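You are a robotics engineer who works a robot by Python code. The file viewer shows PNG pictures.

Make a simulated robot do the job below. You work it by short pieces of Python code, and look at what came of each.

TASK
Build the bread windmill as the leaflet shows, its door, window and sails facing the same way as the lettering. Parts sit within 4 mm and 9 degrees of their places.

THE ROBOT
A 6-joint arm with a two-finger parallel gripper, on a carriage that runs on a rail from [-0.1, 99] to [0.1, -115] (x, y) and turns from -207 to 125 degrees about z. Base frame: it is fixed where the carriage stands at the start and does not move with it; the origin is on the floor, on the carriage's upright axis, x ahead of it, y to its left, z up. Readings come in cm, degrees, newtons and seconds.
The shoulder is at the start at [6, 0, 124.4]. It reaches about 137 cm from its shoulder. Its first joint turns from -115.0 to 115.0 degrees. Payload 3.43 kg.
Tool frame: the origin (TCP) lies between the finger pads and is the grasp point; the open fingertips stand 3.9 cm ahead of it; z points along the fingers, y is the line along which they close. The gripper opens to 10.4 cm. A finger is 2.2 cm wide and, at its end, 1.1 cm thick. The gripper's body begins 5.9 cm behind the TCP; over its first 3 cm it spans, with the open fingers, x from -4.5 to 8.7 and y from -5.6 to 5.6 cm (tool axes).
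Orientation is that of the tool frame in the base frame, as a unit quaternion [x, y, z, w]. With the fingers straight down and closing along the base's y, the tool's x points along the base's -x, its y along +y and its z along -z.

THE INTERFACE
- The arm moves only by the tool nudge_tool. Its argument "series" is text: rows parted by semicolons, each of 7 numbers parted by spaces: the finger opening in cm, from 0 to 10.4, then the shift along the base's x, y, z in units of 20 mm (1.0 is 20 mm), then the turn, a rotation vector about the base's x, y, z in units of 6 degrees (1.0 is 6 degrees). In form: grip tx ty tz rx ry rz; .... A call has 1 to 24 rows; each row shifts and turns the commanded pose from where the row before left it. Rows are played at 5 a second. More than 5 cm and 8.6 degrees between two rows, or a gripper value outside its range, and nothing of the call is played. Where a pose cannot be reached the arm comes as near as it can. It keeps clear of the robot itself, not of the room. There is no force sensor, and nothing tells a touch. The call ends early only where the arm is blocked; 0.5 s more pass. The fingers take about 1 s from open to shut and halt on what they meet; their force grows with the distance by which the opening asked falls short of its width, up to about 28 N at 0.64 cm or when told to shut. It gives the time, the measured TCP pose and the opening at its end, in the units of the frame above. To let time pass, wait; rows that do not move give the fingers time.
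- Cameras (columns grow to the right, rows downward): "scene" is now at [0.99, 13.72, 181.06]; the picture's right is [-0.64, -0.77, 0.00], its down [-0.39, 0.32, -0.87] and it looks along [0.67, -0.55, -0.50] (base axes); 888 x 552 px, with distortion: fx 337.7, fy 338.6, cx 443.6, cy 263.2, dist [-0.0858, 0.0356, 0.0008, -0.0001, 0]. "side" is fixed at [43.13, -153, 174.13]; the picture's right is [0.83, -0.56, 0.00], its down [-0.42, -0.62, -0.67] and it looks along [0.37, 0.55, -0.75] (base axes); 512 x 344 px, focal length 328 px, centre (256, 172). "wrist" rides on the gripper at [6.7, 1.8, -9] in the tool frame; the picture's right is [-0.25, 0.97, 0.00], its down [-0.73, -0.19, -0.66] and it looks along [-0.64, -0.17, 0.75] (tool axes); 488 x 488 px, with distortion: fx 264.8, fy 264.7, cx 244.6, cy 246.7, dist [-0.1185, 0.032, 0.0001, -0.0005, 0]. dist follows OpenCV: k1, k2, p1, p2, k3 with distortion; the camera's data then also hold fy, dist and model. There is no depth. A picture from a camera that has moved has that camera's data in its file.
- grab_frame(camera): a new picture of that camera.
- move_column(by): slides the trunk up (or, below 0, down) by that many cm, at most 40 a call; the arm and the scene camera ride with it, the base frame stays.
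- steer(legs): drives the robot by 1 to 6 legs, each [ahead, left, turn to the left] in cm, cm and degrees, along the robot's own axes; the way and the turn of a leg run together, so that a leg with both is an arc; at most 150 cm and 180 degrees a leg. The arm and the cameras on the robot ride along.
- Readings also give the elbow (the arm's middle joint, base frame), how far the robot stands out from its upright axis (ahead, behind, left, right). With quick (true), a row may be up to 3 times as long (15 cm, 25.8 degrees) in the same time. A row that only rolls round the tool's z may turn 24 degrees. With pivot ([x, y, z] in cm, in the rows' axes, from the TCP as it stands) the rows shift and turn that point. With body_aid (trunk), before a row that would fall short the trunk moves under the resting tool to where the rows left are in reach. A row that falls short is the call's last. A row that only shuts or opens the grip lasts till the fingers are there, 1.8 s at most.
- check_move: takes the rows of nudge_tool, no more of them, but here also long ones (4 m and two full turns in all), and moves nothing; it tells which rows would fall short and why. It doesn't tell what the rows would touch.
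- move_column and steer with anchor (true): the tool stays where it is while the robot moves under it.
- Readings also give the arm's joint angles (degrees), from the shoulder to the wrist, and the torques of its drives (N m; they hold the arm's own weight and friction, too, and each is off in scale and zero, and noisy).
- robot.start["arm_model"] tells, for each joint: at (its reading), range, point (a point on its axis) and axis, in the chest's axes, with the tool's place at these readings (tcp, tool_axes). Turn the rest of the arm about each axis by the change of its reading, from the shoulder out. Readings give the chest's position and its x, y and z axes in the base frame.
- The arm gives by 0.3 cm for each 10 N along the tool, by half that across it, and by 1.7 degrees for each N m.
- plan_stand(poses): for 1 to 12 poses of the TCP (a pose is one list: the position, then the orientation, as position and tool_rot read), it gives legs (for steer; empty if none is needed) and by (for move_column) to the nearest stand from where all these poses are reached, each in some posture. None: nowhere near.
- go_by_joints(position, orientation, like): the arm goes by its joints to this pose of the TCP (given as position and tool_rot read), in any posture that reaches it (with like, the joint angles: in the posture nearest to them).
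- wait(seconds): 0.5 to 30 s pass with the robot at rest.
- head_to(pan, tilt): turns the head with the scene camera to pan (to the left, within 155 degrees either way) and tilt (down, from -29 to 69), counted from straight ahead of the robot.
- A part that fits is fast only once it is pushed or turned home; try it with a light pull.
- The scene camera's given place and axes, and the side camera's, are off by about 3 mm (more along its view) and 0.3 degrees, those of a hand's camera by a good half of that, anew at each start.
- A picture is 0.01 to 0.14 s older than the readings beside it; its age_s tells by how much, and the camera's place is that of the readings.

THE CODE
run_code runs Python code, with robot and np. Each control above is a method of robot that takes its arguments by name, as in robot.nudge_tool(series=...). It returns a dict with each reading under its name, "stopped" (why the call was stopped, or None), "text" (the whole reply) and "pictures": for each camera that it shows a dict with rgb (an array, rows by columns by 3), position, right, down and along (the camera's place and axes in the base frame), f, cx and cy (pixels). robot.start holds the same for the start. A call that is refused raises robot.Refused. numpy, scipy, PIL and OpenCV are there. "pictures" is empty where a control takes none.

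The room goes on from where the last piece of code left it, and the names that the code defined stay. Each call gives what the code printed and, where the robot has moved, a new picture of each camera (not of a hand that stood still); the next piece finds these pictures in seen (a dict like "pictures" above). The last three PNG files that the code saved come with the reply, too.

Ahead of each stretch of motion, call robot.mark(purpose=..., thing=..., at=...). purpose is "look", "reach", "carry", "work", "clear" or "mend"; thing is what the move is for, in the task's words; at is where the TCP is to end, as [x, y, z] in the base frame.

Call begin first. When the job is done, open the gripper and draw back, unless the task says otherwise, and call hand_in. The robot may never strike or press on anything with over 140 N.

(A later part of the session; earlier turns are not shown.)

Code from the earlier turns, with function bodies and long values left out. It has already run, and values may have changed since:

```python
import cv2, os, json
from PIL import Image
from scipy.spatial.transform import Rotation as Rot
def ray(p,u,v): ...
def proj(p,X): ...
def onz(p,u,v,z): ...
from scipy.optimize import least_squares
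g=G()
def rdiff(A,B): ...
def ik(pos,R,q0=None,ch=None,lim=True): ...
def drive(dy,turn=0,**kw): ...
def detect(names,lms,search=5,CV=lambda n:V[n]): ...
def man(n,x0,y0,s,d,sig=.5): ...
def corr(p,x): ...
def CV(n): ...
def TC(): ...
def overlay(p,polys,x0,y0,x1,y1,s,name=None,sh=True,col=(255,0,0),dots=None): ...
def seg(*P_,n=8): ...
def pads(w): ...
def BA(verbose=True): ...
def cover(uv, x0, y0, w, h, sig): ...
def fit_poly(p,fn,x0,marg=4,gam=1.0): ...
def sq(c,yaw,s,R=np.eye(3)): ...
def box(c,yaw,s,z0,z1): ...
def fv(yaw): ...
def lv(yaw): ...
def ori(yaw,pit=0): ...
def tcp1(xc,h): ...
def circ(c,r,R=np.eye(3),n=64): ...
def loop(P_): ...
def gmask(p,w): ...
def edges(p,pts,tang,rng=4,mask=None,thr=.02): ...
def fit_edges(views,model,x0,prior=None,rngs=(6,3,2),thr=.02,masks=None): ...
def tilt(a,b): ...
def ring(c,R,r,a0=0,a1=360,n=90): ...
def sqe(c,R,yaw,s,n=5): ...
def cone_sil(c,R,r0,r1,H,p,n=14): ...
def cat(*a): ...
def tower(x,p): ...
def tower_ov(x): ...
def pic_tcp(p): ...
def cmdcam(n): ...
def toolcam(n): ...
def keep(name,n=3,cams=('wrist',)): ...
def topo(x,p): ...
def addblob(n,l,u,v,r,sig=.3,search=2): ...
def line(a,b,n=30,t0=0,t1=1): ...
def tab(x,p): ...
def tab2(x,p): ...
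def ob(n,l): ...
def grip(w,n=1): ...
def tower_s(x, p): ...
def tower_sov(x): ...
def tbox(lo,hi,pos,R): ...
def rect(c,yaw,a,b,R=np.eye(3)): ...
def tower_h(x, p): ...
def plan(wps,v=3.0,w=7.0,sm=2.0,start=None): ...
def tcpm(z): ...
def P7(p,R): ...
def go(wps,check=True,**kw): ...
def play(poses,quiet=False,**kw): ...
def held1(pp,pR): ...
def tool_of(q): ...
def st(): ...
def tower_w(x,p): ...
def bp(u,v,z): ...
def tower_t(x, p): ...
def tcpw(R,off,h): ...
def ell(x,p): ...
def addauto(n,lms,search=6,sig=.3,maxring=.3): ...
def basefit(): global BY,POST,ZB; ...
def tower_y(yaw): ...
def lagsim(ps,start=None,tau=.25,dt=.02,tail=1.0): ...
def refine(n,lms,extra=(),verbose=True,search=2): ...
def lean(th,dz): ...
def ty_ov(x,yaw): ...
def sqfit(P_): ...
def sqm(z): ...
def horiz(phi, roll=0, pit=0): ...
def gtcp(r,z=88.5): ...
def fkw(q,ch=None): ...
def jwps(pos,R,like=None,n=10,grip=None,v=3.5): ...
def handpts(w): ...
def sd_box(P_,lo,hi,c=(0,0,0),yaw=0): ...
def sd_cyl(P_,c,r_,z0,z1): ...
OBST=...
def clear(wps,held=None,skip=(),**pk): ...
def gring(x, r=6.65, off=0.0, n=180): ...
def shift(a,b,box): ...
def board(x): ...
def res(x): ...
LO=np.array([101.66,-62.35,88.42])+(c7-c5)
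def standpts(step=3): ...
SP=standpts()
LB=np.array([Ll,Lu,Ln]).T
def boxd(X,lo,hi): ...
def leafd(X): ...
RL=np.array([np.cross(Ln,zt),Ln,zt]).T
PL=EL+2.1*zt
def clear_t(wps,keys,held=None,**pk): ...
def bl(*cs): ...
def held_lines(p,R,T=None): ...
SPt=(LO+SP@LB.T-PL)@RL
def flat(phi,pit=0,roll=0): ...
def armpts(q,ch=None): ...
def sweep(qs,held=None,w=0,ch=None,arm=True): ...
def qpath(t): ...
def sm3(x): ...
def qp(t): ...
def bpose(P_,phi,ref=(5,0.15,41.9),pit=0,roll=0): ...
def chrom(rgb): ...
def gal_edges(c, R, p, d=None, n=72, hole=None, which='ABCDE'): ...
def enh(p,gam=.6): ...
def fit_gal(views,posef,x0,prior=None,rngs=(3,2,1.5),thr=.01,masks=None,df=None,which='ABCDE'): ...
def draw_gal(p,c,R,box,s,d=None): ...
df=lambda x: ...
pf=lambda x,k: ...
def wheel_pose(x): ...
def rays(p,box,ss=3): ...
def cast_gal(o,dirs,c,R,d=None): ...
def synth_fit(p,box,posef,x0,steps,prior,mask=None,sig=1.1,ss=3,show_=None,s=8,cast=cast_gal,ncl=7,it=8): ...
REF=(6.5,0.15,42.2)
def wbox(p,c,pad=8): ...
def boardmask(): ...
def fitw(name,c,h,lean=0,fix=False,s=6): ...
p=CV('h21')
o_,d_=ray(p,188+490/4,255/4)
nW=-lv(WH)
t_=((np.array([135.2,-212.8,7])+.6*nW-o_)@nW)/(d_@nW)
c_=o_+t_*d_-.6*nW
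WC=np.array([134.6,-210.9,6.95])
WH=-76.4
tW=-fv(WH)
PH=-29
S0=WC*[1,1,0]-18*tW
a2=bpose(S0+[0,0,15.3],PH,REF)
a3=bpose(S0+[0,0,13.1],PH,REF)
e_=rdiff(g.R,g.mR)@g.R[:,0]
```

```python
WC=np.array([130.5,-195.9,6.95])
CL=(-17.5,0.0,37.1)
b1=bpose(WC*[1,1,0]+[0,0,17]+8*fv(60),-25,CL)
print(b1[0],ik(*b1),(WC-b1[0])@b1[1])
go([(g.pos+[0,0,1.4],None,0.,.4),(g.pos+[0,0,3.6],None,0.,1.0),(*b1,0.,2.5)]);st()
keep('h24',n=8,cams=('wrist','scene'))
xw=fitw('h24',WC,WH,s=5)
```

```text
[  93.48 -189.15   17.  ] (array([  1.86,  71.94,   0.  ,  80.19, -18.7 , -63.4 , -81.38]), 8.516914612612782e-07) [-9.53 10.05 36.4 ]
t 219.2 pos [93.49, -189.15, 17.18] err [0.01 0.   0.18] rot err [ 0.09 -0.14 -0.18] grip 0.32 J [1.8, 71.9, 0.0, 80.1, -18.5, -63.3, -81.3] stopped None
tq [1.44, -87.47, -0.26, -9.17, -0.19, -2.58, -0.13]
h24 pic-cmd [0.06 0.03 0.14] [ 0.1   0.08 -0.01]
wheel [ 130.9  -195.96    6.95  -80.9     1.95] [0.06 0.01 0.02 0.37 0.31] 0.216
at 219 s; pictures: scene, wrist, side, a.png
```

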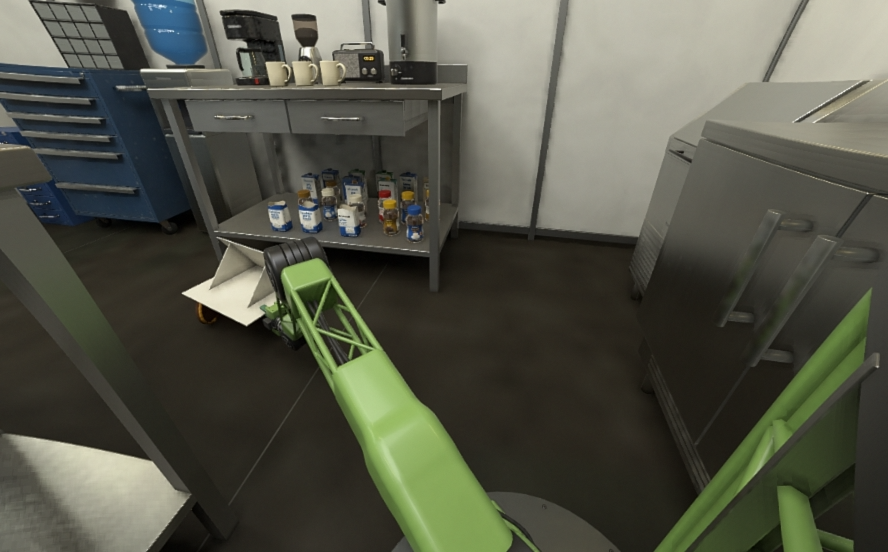

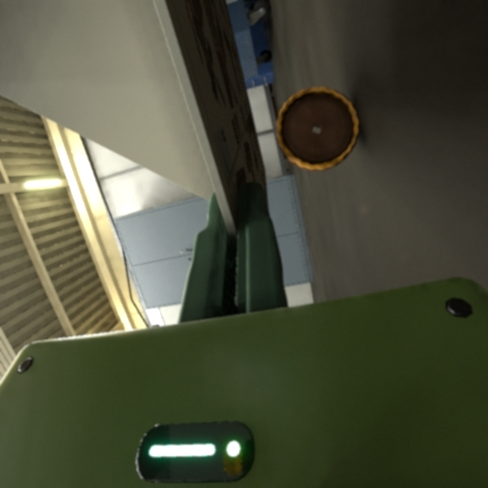

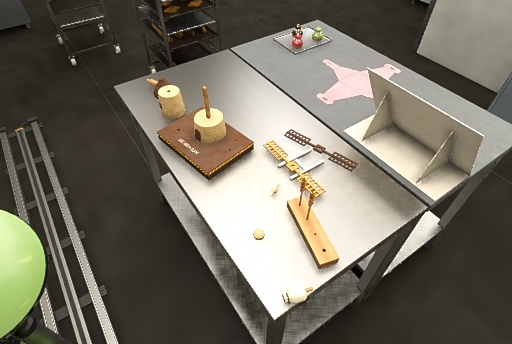

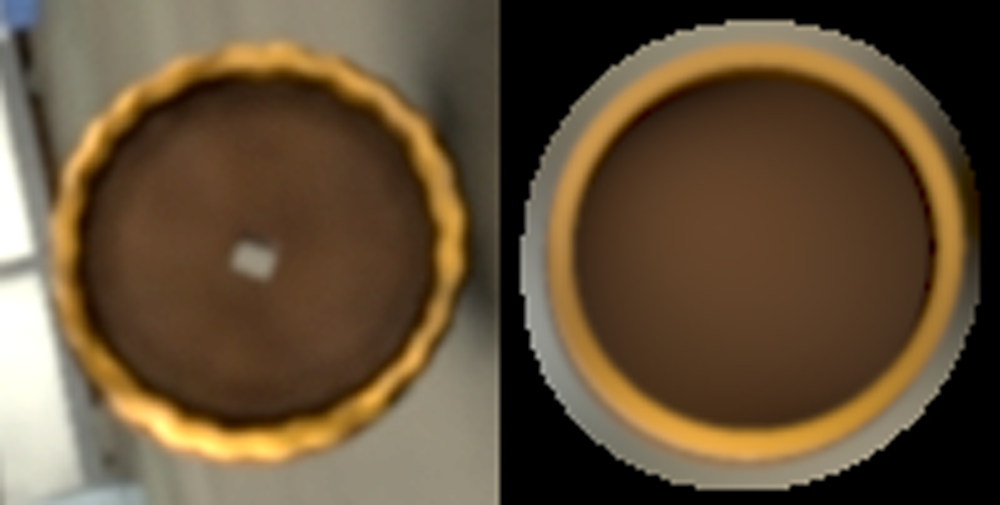

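```python
WC=np.array([130.8,-196.0,6.95]);WH=-77.0
OBST['wheel']=lambda X:sd_box(X,[-7,-1.5,0],[7,.6,14],[WC[0],WC[1],0],WH)
def cpt(h,off,z=2.2,t=3.6): return np.r_[(WC+t*fv(h)-(.6+off)*lv(h))[:2],z]
PHI=-22
for rl in (4,-4):
    P_,R_=bpose(cpt(WH,3),PHI,CL,11,rl);print(rl,P_,P_+R_@np.array([11.8,0,43.3]),P_+R_@np.array([20.5,0,2.3]),ik(P_,R_)[0])
RLs=[rl for rl in (4,-4) if (bpose(cpt(WH,3),PHI,CL,11,rl)[1]@np.array([1,0,0.]))[2]>0][0]
c1=bpose(cpt(WH,5.5,17),PHI,CL,0,0);c2=bpose(cpt(WH,5.0,6),PHI,CL,10,RLs);c3=bpose(cpt(WH,3),PHI,CL,11,RLs)
wps=[(*c1,0.,2.5),(*c2,0.,1.6),(*c3,0.,1.0)]
ps=plan(wps,w=2.5);qs=[];q=None
for p_,R_,_ in ps:
    q,e=ik(p_,R_,q);qs.append(q)
m=sweep(qs,SPt);clear(wps,held=SPt,w=2.5)
```

```text
4 [  87.58 -202.77    8.08] [ 122.43 -229.55   -0.99] [  81.76 -222.48    6.24] [ 10.58  79.18   0.    65.3  -38.24 -48.92 -64.51]
-4 [  88.01 -202.95   10.48] [ 123.16 -229.84    3.02] [  82.7  -222.86   11.44] [ 10.45  77.67   0.    65.72 -38.68 -48.02 -71.69]
{'coffee': (7.6, 7), 'floor': (2.1, 16), 'wheel': (2.1, 16)}
17 rows; clearance {'floor': (2.07, 4.4), 'wheel': (2.1, 4.2)}
at 219 s; pictures: none, as the robot has not moved
```

```python
robot.mark(purpose='mend',thing='gallery (turn it toward the robot with the board corner)',at=[float(a) for a in c3[0]])
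go(wps,w=2.5);st()
keep('h25',n=10,cams=('wrist','scene'))
def showscene(name,x,box=(170,280,260,345),s=14,fn='a.png'):
    p=CV(name+'_scene');tp,tR=tool_of(CV(name));c,R=wheel_pose(x)
    overlay(enh(p,.7),[circ(c+R[:,2]*2.07,6.45,R),held_lines(tp,tR)],*box,s,fn,sh=False)
showscene('h25',[*WC,WH,0])
```

```text
Traceback (most recent call last):
  File "code137", line 3, in <module>
    go(wps,w=2.5);st()
    ~~^^^^^^^^^^^
  File "code47", line 8, in go
    if 'every row is in reach' not in t: raise RuntimeError(t)
                                         ^^^^^^^^^^^^^^^^^^^^^
RuntimeError: would fall short: row 9 (row 9: the arm would meet the robot's body; short by 0.7 cm and 2.0 degrees; another posture of the arm reaches the last pose; with body_aid the robot looks for a place from which the rows are in reach)
at 219 s; pictures: scene, wrist, side
```

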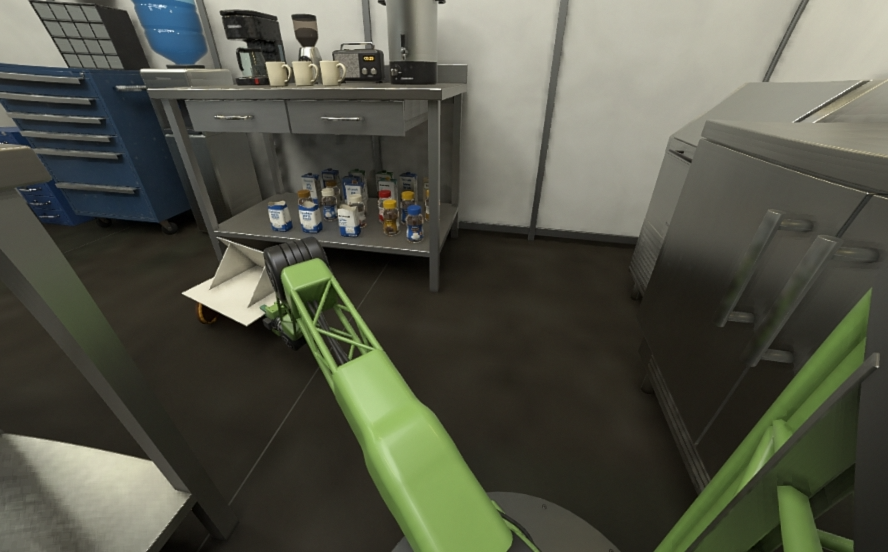

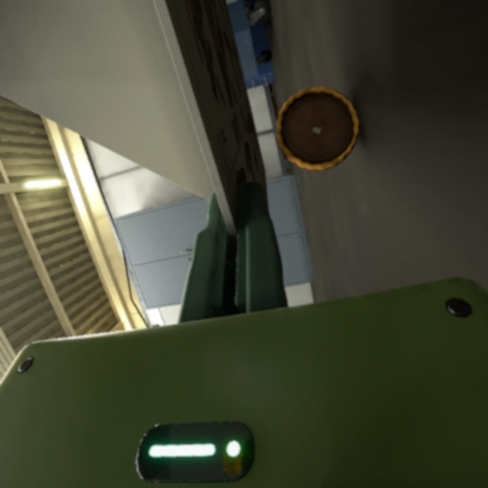

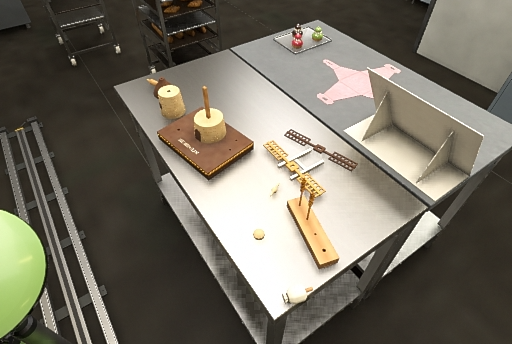

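```python
drive(0,-4.5)
wps=[(*c1,0.,2.0),(*c2,0.,1.6),(*c3,0.,1.0)]
assert clear(wps,held=SPt,w=2.5)>1.5
go(wps,w=2.5);st()
keep('h25',n=10,cams=('wrist','scene'))
def showscene(name,x,box=None,s=14,fn='a.png'):
    p=CV(name+'_scene');tp,tR=tool_of(CV(name));c,R=wheel_pose(x)
    u,v=np.round(proj(p,c)[0]).astype(int);box=box or (u-35,v-30,u+55,v+35)
    overlay(enh(p,.7),[circ(c+R[:,2]*2.07,6.45,R),held_lines(tp,tR)],*box,s,fn,sh=False)
showscene('h25',[*WC,WH,0])
```

```text
drive [0.02, -114.69, -44.3] [87.45, -196.13, 16.98] None 0.32
14 rows; clearance {'floor': (2.07, 3.8), 'wheel': (2.1, 3.7)}
t 224.0 pos [88.11, -203.02, 10.48] err [ 0.1  -0.07  0.  ] rot err [-0.07 -0.18 -0.16] grip 0.32 J [5.7, 77.7, 0.0, 65.7, -38.0, -48.2, -72.1] stopped None
tq [2.56, -90.73, -0.24, -10.32, 0.15, -2.32, -0.14]
h25 pic-cmd [ 0.02 -0.11  0.12] [-0.04 -0.04 -0.22]
at 224 s; pictures: scene, wrist, side, a.png
```

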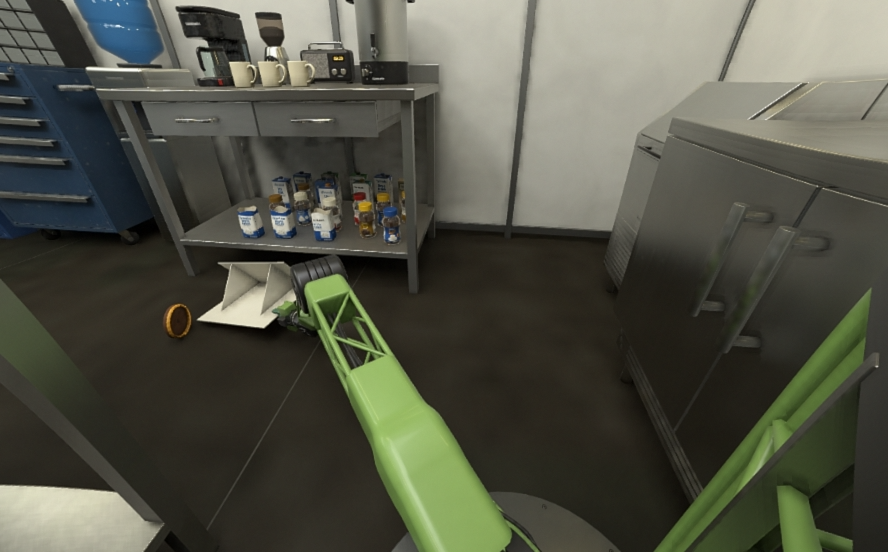

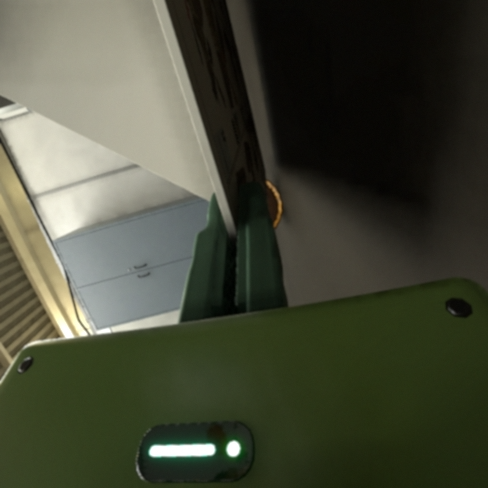

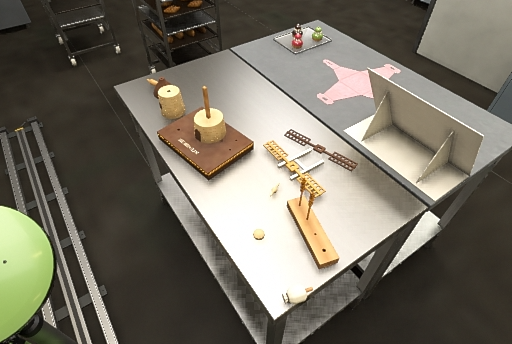

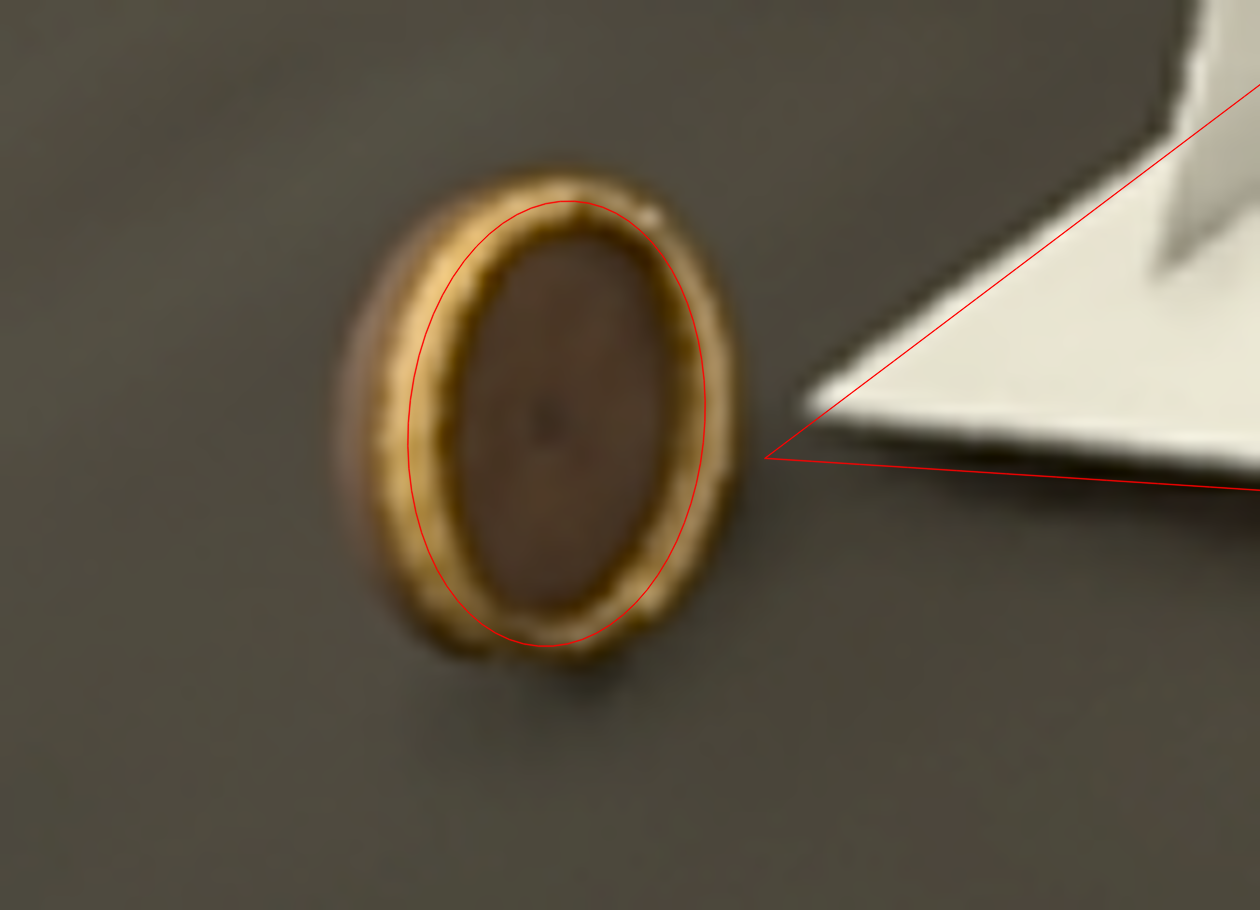

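```python
def stand_lines(tp,tR,ang=0,sh=(0,0,0),pit=0):
    T=Rot.from_rotvec(np.radians([pit,ang,0])).as_matrix();pv=np.array([0,0,1.])
    def W(c): return tp+((((LO+np.array(c,float)@LB.T-PL)@RL)-pv)@T.T+pv+sh)@tR.T
    ft=[0,19.4*.5-.35,-19.4*.866-.2]
    return [W([[0,0,0],[0,30,0],[42,30,0],[42,0,0],[0,0,0]]),W([[0,0,0],ft,[42,*ft[1:]],[42,0,0]])]
ims=[]
for nm,box in (('h13',(180,205,320,310)),('h25',(185,245,325,350))):
    p=CV(nm+'_scene');ims.append(overlay(p,stand_lines(*tool_of(CV(nm))),*box,6,sh=False))
p=CV('h24_scene');ims.append(overlay(p,stand_lines(*tool_of(CV('h24'))),170,230,310,335,6,sh=False))
p=CV('h11_scene');ims.append(overlay(p,stand_lines(*tool_of(CV('h11'))),150,100,290,205,6,sh=False))
Image.fromarray(np.vstack([np.hstack(ims[:2]),np.hstack(ims[2:])])).save('a.png')
```

```text
at 224 s; pictures: a.png
```

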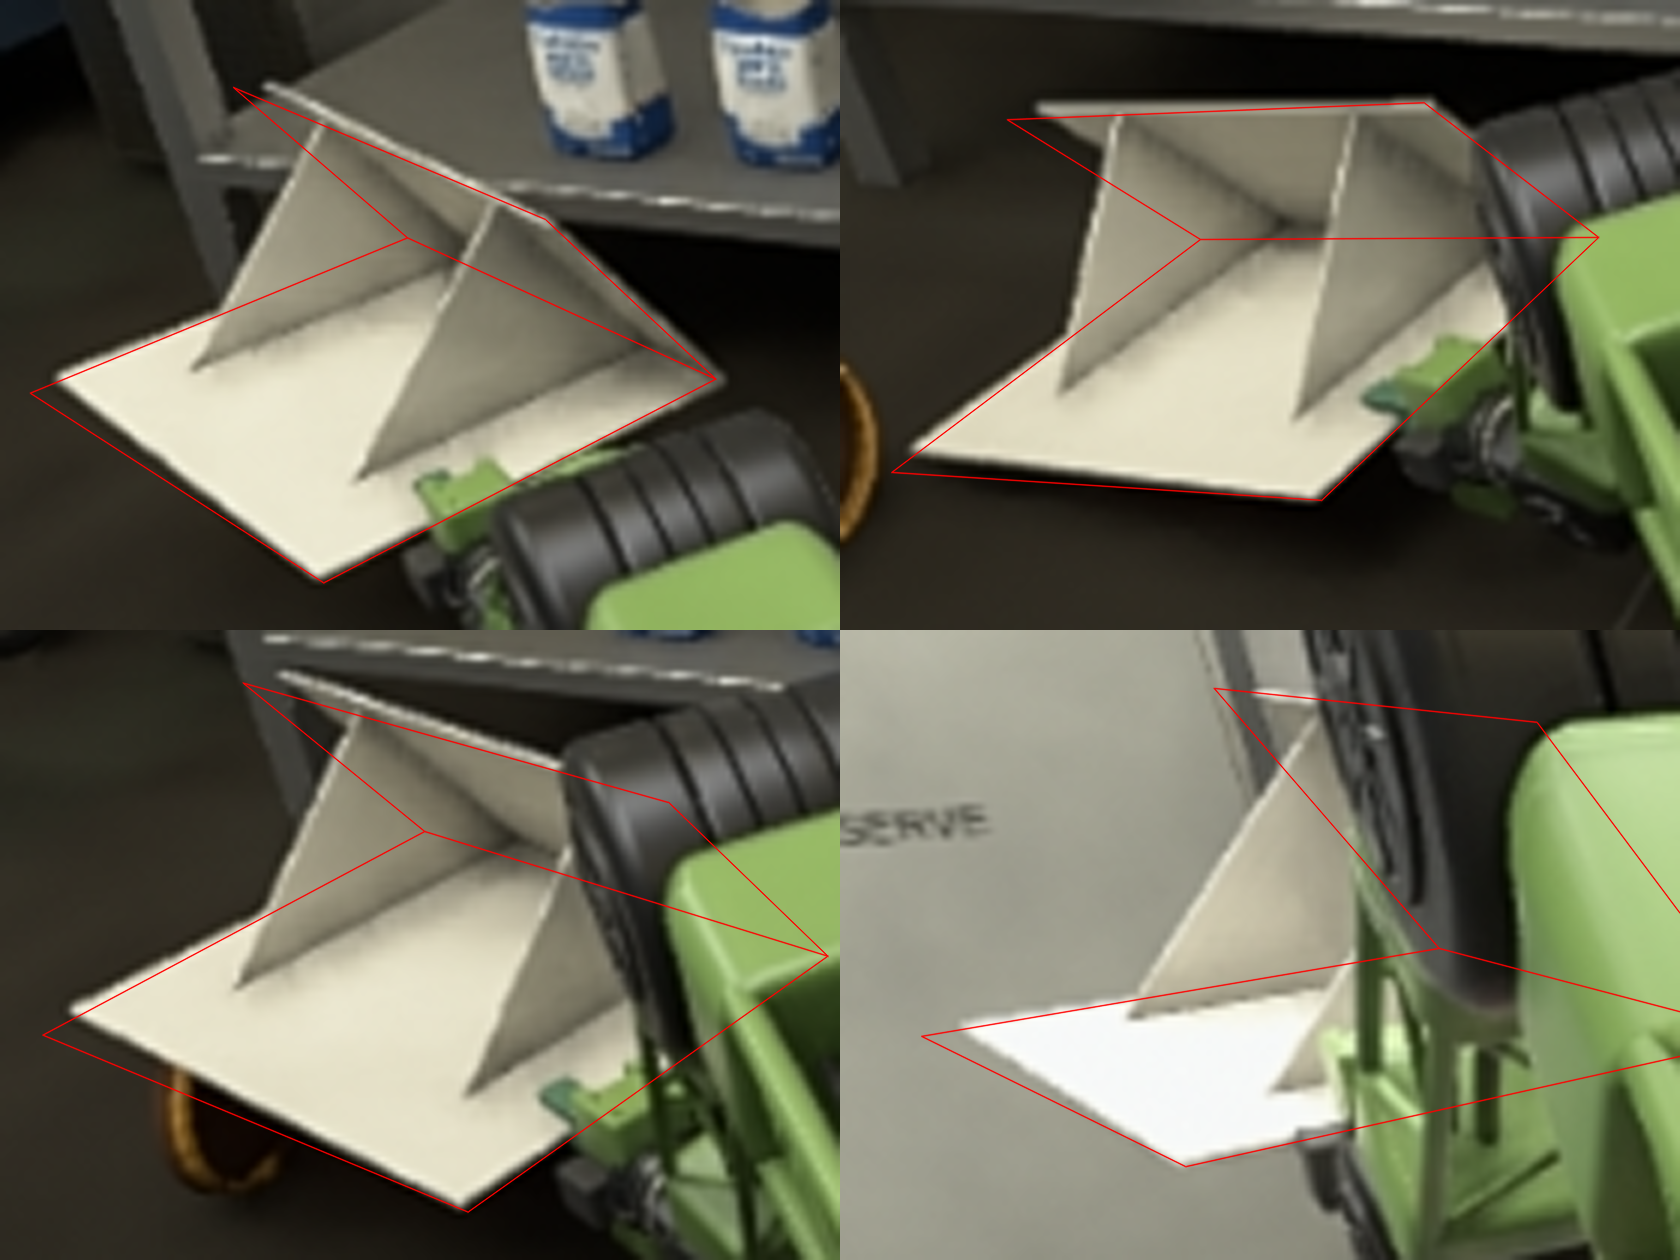

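```python
ob={'h13':((180,205),[(0,3,(57,375)),(0,1,(322,578)),(1,2,(264,84))]),
    'h25':((185,245),[(0,3,(910-840,446)),(0,1,(1320-840,497)),(1,2,(1036-840,105))]),
    'h24':((170,230),[(0,3,(68,1010-630)),(0,1,(466,1205-630)),(1,2,(278,674-630))]),
    'h11':((150,100),[(0,3,(958-840,1023-630)),(0,1,(1186-840,1163-630))])}
def rs(x,names):
    o=[]
    for nm in names:
        (x0,y0),L=ob[nm];p=CV(nm+'_scene');S=stand_lines(*tool_of(CV(nm)),x[0],(x[1],0,x[2]))
        for i,j,uv in L:
            j=2 if (i==0 and j==3) else j
            o+=list(proj(p,S[i][j])[0]-(np.array([x0,y0])+(np.array(uv)+.5)/6-.5)+x[3:5])
    return o+[x[1]/.3,x[2]/.3,x[3]/.7,x[4]/.7]
for names in (['h11'],['h13'],['h24'],['h25'],list(ob)):
    r=least_squares(rs,np.zeros(5),args=(names,));print(names,np.round(r.x,2),np.round(np.abs(r.fun).max(),2))
SA=r.x[0];SS=np.array([r.x[1],0,r.x[2]])
T_=Rot.from_rotvec([0,np.radians(SA),0]).as_matrix();pv=np.array([0,0,1.])
SPt0=(LO+SP@LB.T-PL)@RL;SPt=(SPt0-pv)@T_.T+pv+SS
CL=tuple((np.array([-17.5,0,37.1])-pv)@T_.T+pv+SS);CR=(np.array([11.8,0,43.3])-pv)@T_.T+pv+SS;print(CL,CR)
tp,tR=tool_of(CV('h25'));print(tp+tR@np.array(CL),cpt(WH,3))
p=CV('h25');overlay(enh(p),[circ(wheel_pose([*WC,WH,0])[0]+wheel_pose([*WC,WH,0])[1][:,2]*2.07,6.45,wheel_pose([*WC,WH,0])[1]),(tp+tR@np.array(CL))[None],np.linspace(tp+tR@np.array(CL),tp+tR@CR,30)],225,140,305,240,10,'a.png',sh=False)
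```

```text
['h11'] [ 2.55  0.15  0.01  0.16 -0.3 ] 0.65
['h13'] [ 2.86  0.11  0.01  0.15 -0.07] 0.76
['h24'] [ 2.91  0.15  0.02  0.14 -0.29] 0.77
['h25'] [ 2.89  0.13 -0.01  0.1  -0.32] 0.84
['h13', 'h25', 'h24', 'h11'] [ 2.71  0.19 -0.01  0.15 -0.37] 1.04
(np.float64(-15.58203894931286), np.float64(0.0), np.float64(37.878762541318245)) [13.98  0.   42.69]
[ 128.15 -202.65    2.33] [ 128.1  -200.32    2.2 ]
at 224 s; pictures: a.png
```

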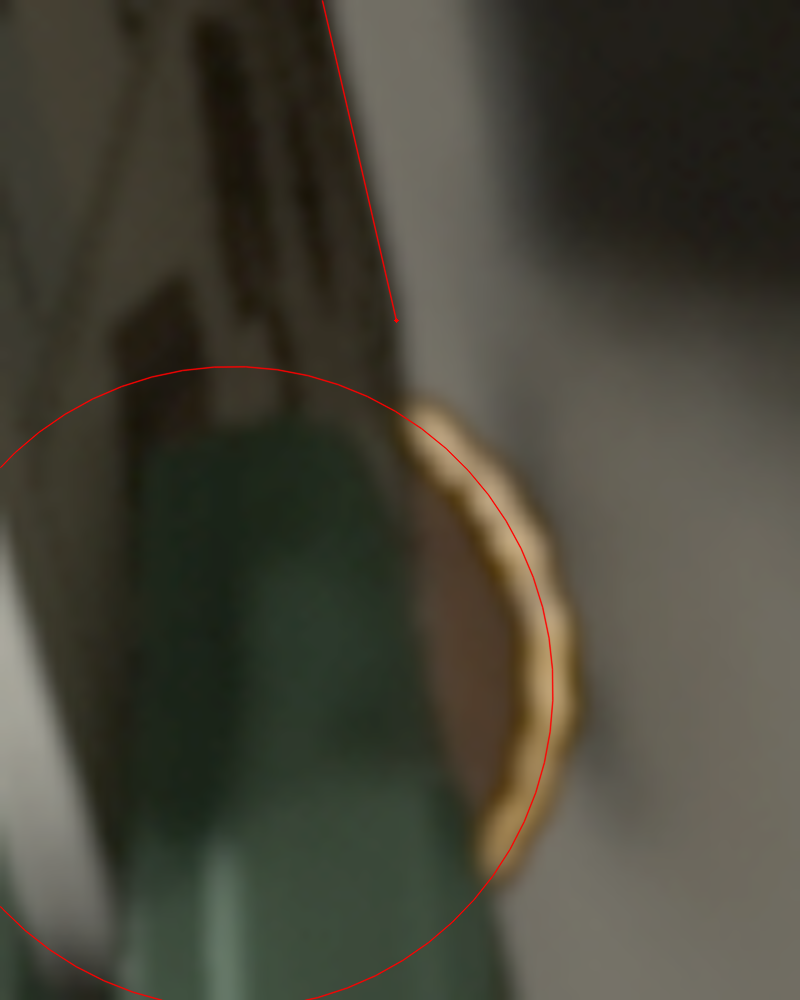

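```python
def cw(h,off,v): return (*bpose(cpt(h,off),PHI,CL,11,RLs),0.,v)
wps=[cw(WH,1.6,1.0),cw(WH,0,.4),cw(-69,0,.3),cw(-61,0,.3),cw(-54,0,.3)]
go(wps,sm=1.5);st()
keep('h26',n=10,cams=('wrist','scene'))
def fits(name,c,h,s=16):
    p=CV(name+'_scene');uv=proj(p,c)[0].round().astype(int);box=(uv[0]-22,uv[1]-24,uv[0]+22,uv[1]+24)
    m=(p['rgb'].min(2)>150);m=cv2.dilate(m.astype(np.uint8),np.ones((5,5),np.uint8))>0
    x,sd,md=synth_fit(p,box,wheel_pose,[*c,h,0],[.25,.25,0,1.5,0],[3,3,.01,15,.01],mask=m,sig=.7,show_='b.png',s=s,ss=5,it=12);print('scene fit',np.round(x,2),np.round(sd,2),md);return x
x25=fits('h25',WC,-77);x26=fits('h26',WC,-54)
```

```text
t 227.3 pos [92.36, -199.79, 10.65] err [0.04 0.04 0.16] rot err [-0.24 -0.02  0.19] grip 0.32 J [2.7, 77.9, 0.0, 64.7, -35.1, -46.4, -73.4] stopped None
tq [1.97, -89.93, -0.08, -10.61, 0.12, -2.49, -0.13]
h26 pic-cmd [ 0.09 -0.02  0.21] [-0.16  0.12  0.1 ]
scene fit [ 130.61 -196.16    6.95  -76.24    0.  ] [0.03 0.03 0.01 0.19 0.01] 0.1152611196957956
scene fit [ 132.21 -197.29    6.95  -47.3     0.  ] [0.1  0.09 0.01 0.31 0.01] 0.13729278123024644
at 228 s; pictures: scene, wrist, side, b.png
```

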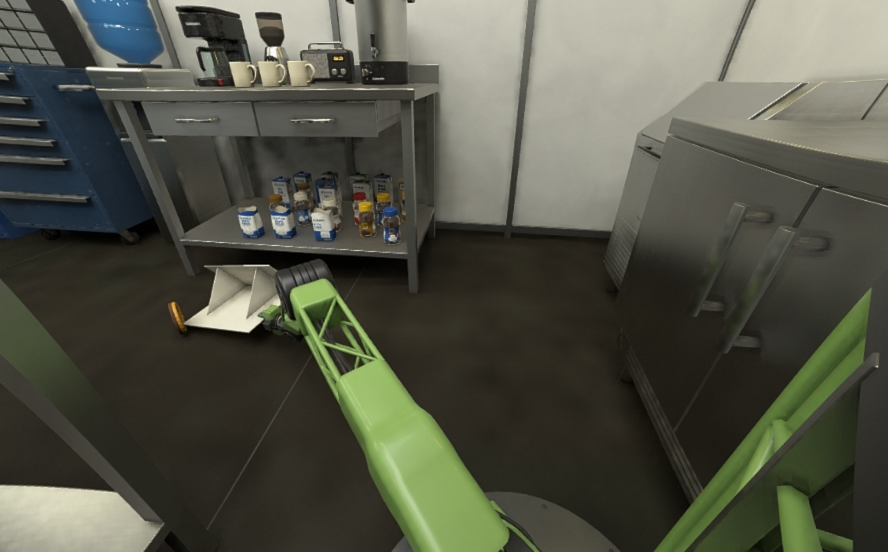

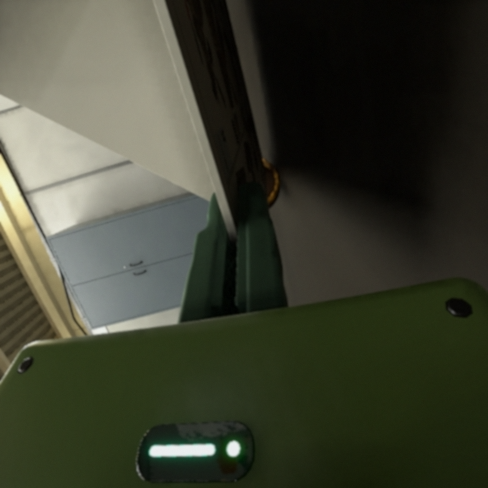

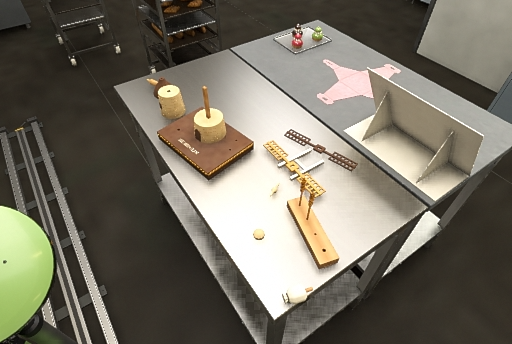

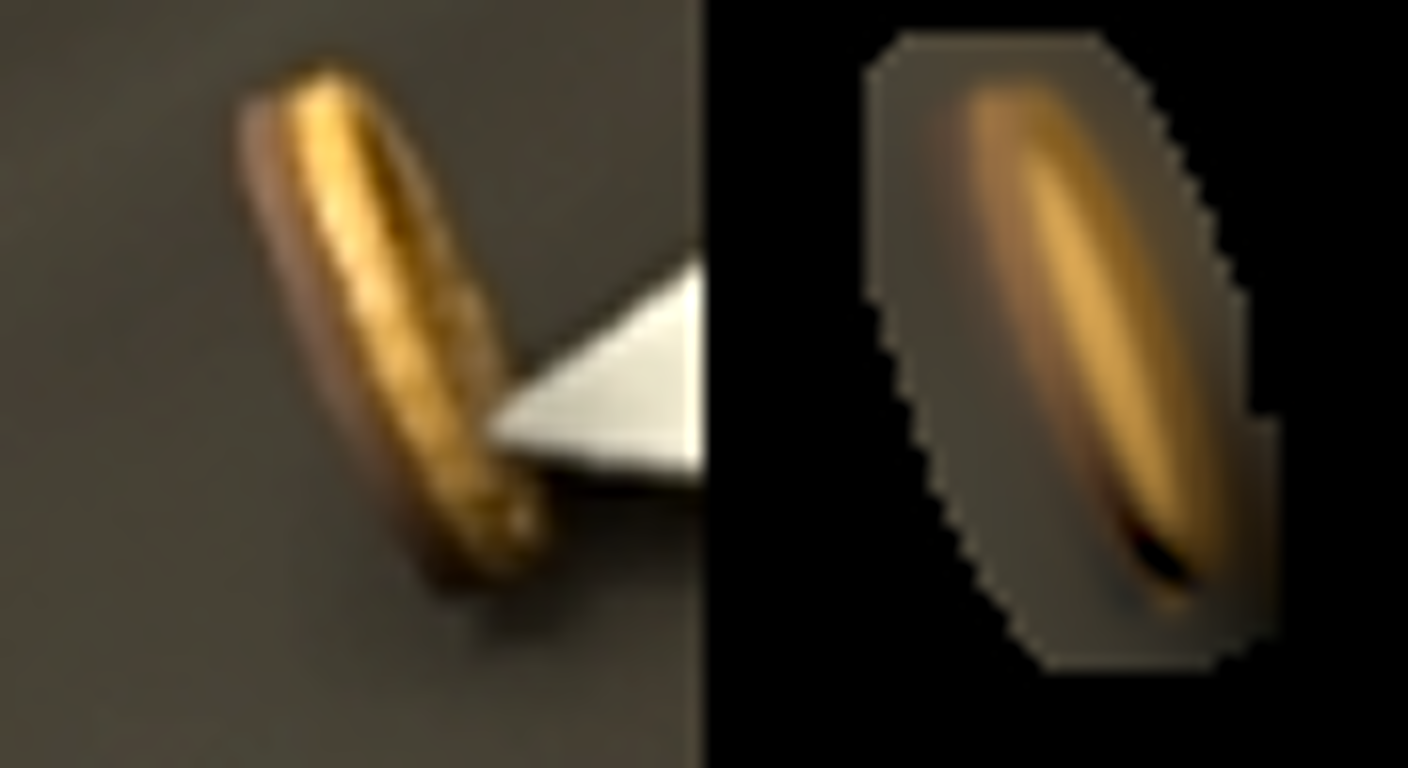

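```python
for h0,dc in ((-42,0),(-42,.5),(-46,.5)):
    x26=fits('h26',WC+dc*lv(h0),h0)
p=CV('h26');c,R=wheel_pose(x26);tp,tR=tool_of(p);print('corner in wheel frame',(tp+tR@np.array(CL)-c)@R)
overlay(enh(p),[circ(c+R[:,2]*2.07,6.45,R),(tp+tR@np.array(CL))[None]],225,130,305,230,9,'a.png',sh=False)
```

```text
scene fit [ 131.66 -197.72    6.95  -44.83    0.  ] [0.09 0.08 0.01 0.29 0.01] 0.10762888222440369
scene fit [ 131.22 -195.87    6.95  -43.15    0.  ] [0.1  0.08 0.01 0.26 0.01] 0.15116618402843401
scene fit [ 131.21 -195.87    6.95  -43.4     0.  ] [0.14 0.12 0.01 0.3  0.01] 0.15366504717702614
corner in wheel frame [ 3.25 -4.63  2.16]
at 228 s; pictures: b.png, a.png
```

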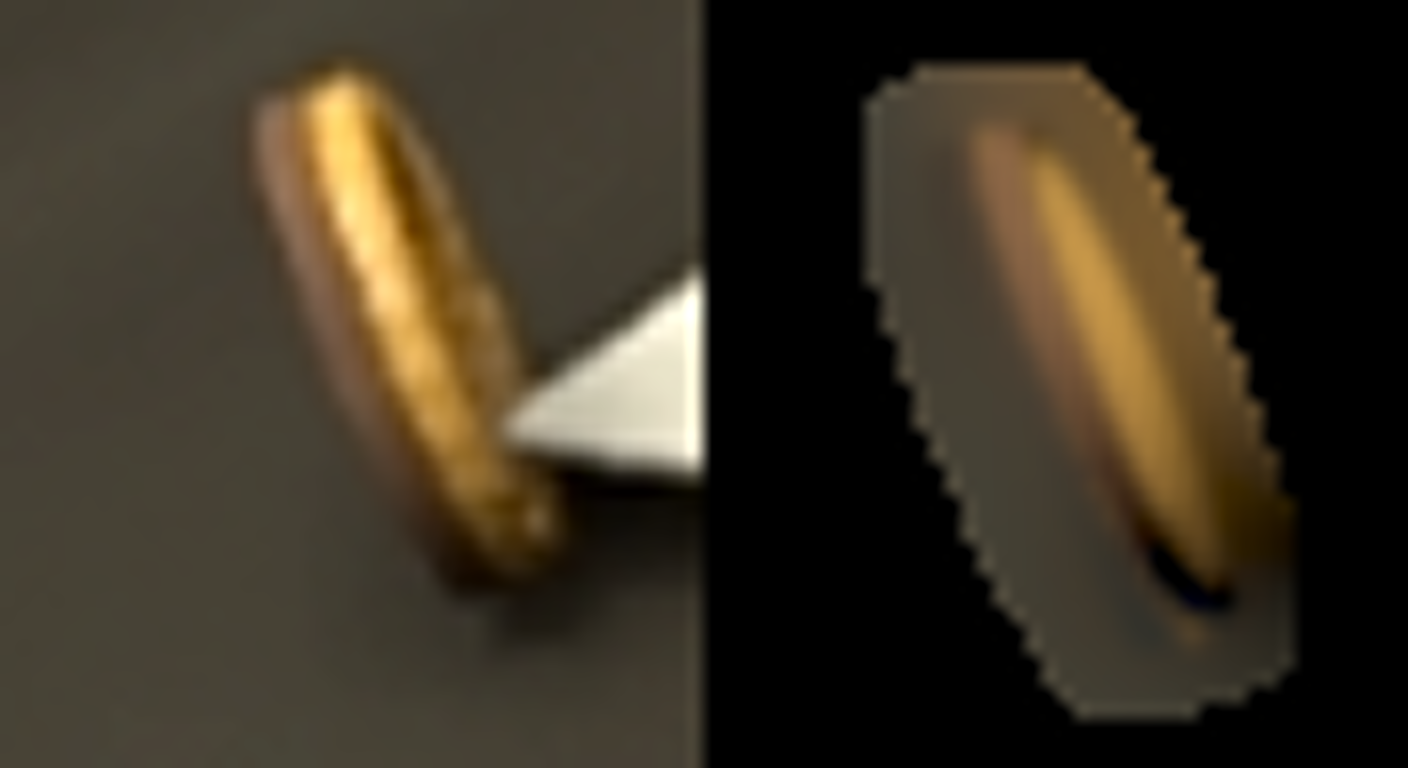

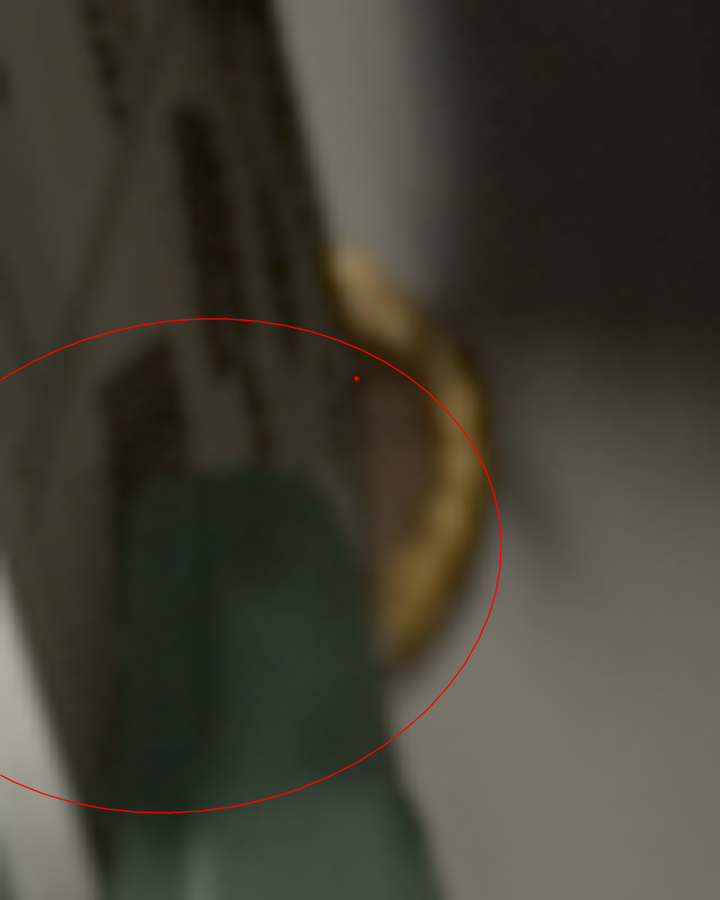

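```python
best=[]
p=CV('h26_scene');m=(p['rgb'].min(2)>150);m=cv2.dilate(m.astype(np.uint8),np.ones((5,5),np.uint8))>0
for dx,dy,h0 in ((131.7,-197.7,-45),(132.3,-198,-45),(132,-197.6,-42),(132.6,-198.2,-48),(133,-198.6,-45)):
    x,sd,md=synth_fit(p,(157,294,201,342),wheel_pose,[dx,dy,6.95,h0,0],[.25,.25,0,1.5,0],[3,3,.01,15,.01],mask=m,sig=.7,ss=5,it=10)
    print(np.round(x,2),round(md,3));best.append((md,x))
best.sort(key=lambda a:a[0]);x26=best[0][1]
synth_fit(p,(157,294,201,342),wheel_pose,x26,[.25,.25,0,1.5,0],[3,3,.01,15,.01],mask=m,sig=.7,ss=5,it=1,show_='b.png',s=14)
p=CV('h26');c,R=wheel_pose(x26);print('corner in wheel frame',(tp+tR@np.array(CL)-c)@R)
overlay(enh(p),[circ(c+R[:,2]*2.07,6.45,R),(tp+tR@np.array(CL))[None]],225,130,305,230,9,'a.png',sh=False)
```

```text
[ 131.68 -197.72    6.95  -44.87    0.  ] 0.106
[ 131.71 -197.76    6.95  -44.83    0.  ] 0.106
[ 131.66 -197.72    6.95  -44.8     0.  ] 0.106
[ 131.71 -197.75    6.95  -44.84    0.  ] 0.105
[ 131.73 -197.78    6.95  -44.85    0.  ] 0.105
corner in wheel frame [ 1.61 -4.63  1.09]
at 228 s; pictures: b.png, a.png
```

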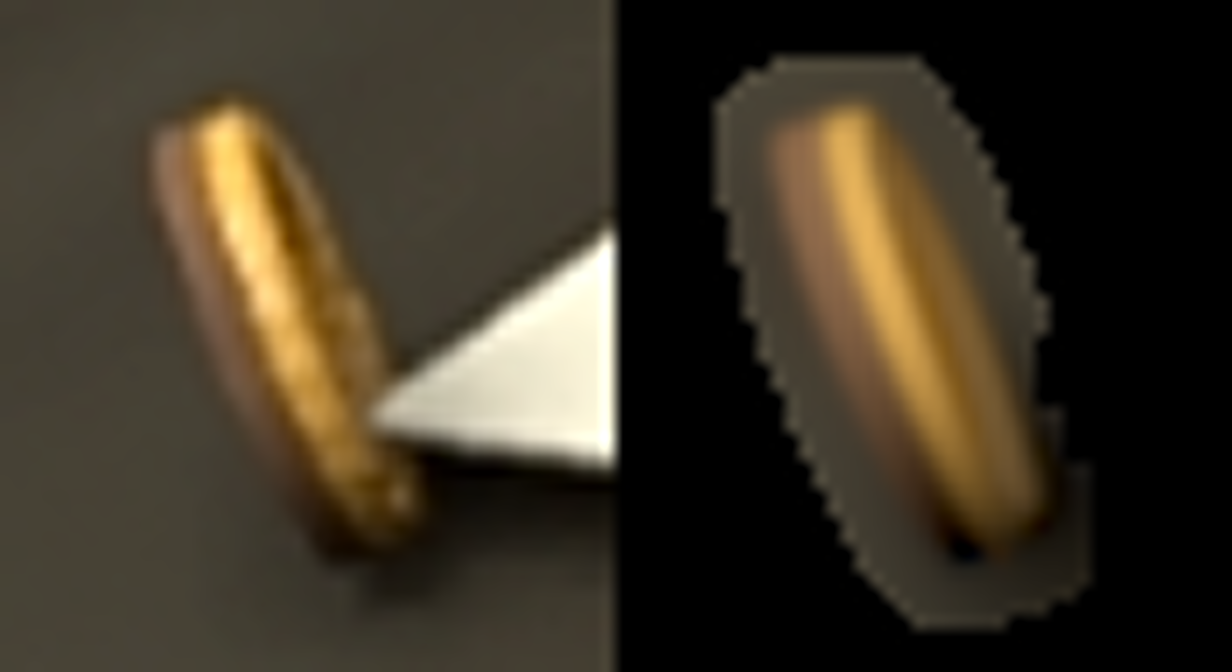

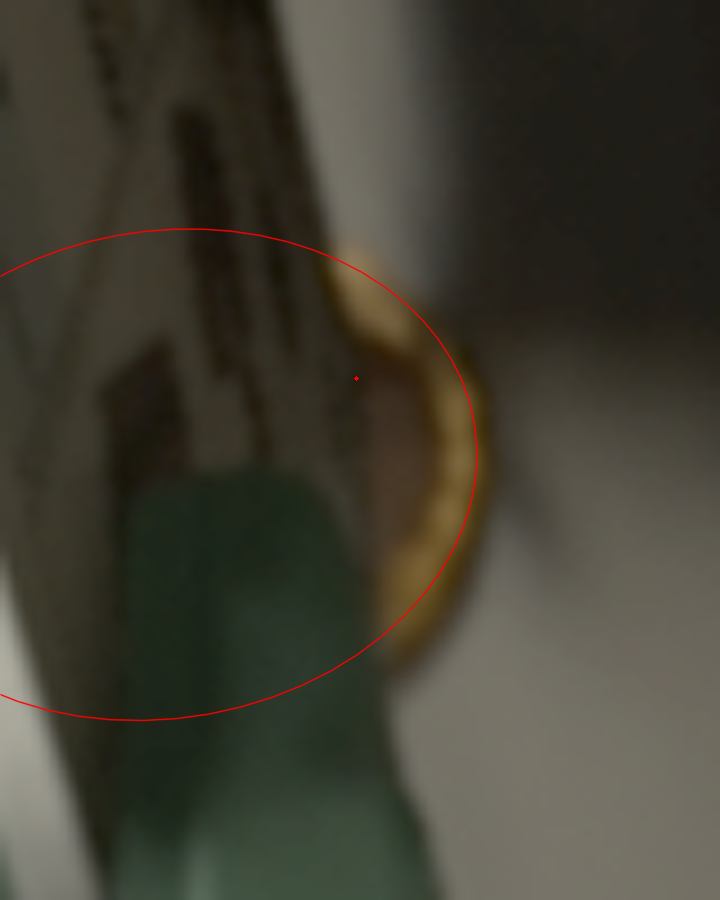

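```python
WC=np.array([131.7,-197.7,6.95]);WH=-44.8
wps=[(*bpose(cpt(WH,.7,t=1.8),PHI,CL,11,RLs),0.,.5),(*bpose(cpt(WH,.7,t=3.3),PHI,CL,11,RLs),0.,.7),(*bpose(cpt(WH,0,t=3.3),PHI,CL,11,RLs),0.,.3),(*bpose(cpt(-37,0,t=3.2),PHI,CL,11,RLs),0.,.25),(*bpose(cpt(-31,0,t=3.1),PHI,CL,11,RLs),0.,.25)]
go(wps,sm=1.2);st()
keep('h27',n=10,cams=('wrist','scene'))
p=CV('h27_scene');m=(p['rgb'].min(2)>150);m=cv2.dilate(m.astype(np.uint8),np.ones((5,5),np.uint8))>0;best=[]
for dx,dy,h0 in ((131.7,-197.7,-31),(132.2,-197.6,-26),(133.3,-198.6,-28),(131.7,-197.7,-36)):
    x,sd,md=synth_fit(p,(155,294,199,342),wheel_pose,[dx,dy,6.95,h0,0],[.25,.25,0,1.5,0],[3,3,.01,15,.01],mask=m,sig=.7,ss=5,it=10)
    print(np.round(x,2),round(md,3));best.append((md,x))
best.sort(key=lambda a:a[0]);x27=best[0][1]
synth_fit(p,(155,294,199,342),wheel_pose,x27,[.25,.25,0,1.5,0],[3,3,.01,15,.01],mask=m,sig=.7,ss=5,it=1,show_='b.png',s=14)
```

```text
t 230.8 pos [93.94, -200.54, 10.58] err [-0.   -0.17  0.09] rot err [-0.3  -0.14 -0.14] grip 0.32 J [2.3, 79.2, 0.0, 61.0, -35.7, -44.2, -71.9] stopped None
tq [-0.41, -91.87, -0.17, -11.72, 0.11, -2.45, -0.17]
h27 pic-cmd [ 0.04 -0.2   0.26] [-0.22  0.17 -0.02]
[ 131.19 -197.62    6.95  -31.7     0.  ] 0.116
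[ 131.15 -197.6     6.95  -31.69    0.  ] 0.119
[ 131.32 -197.74    6.95  -31.63    0.  ] 0.118
[ 131.74 -197.58    6.95  -38.44    0.  ] 0.103
at 231 s; pictures: scene, wrist, side, b.png
```

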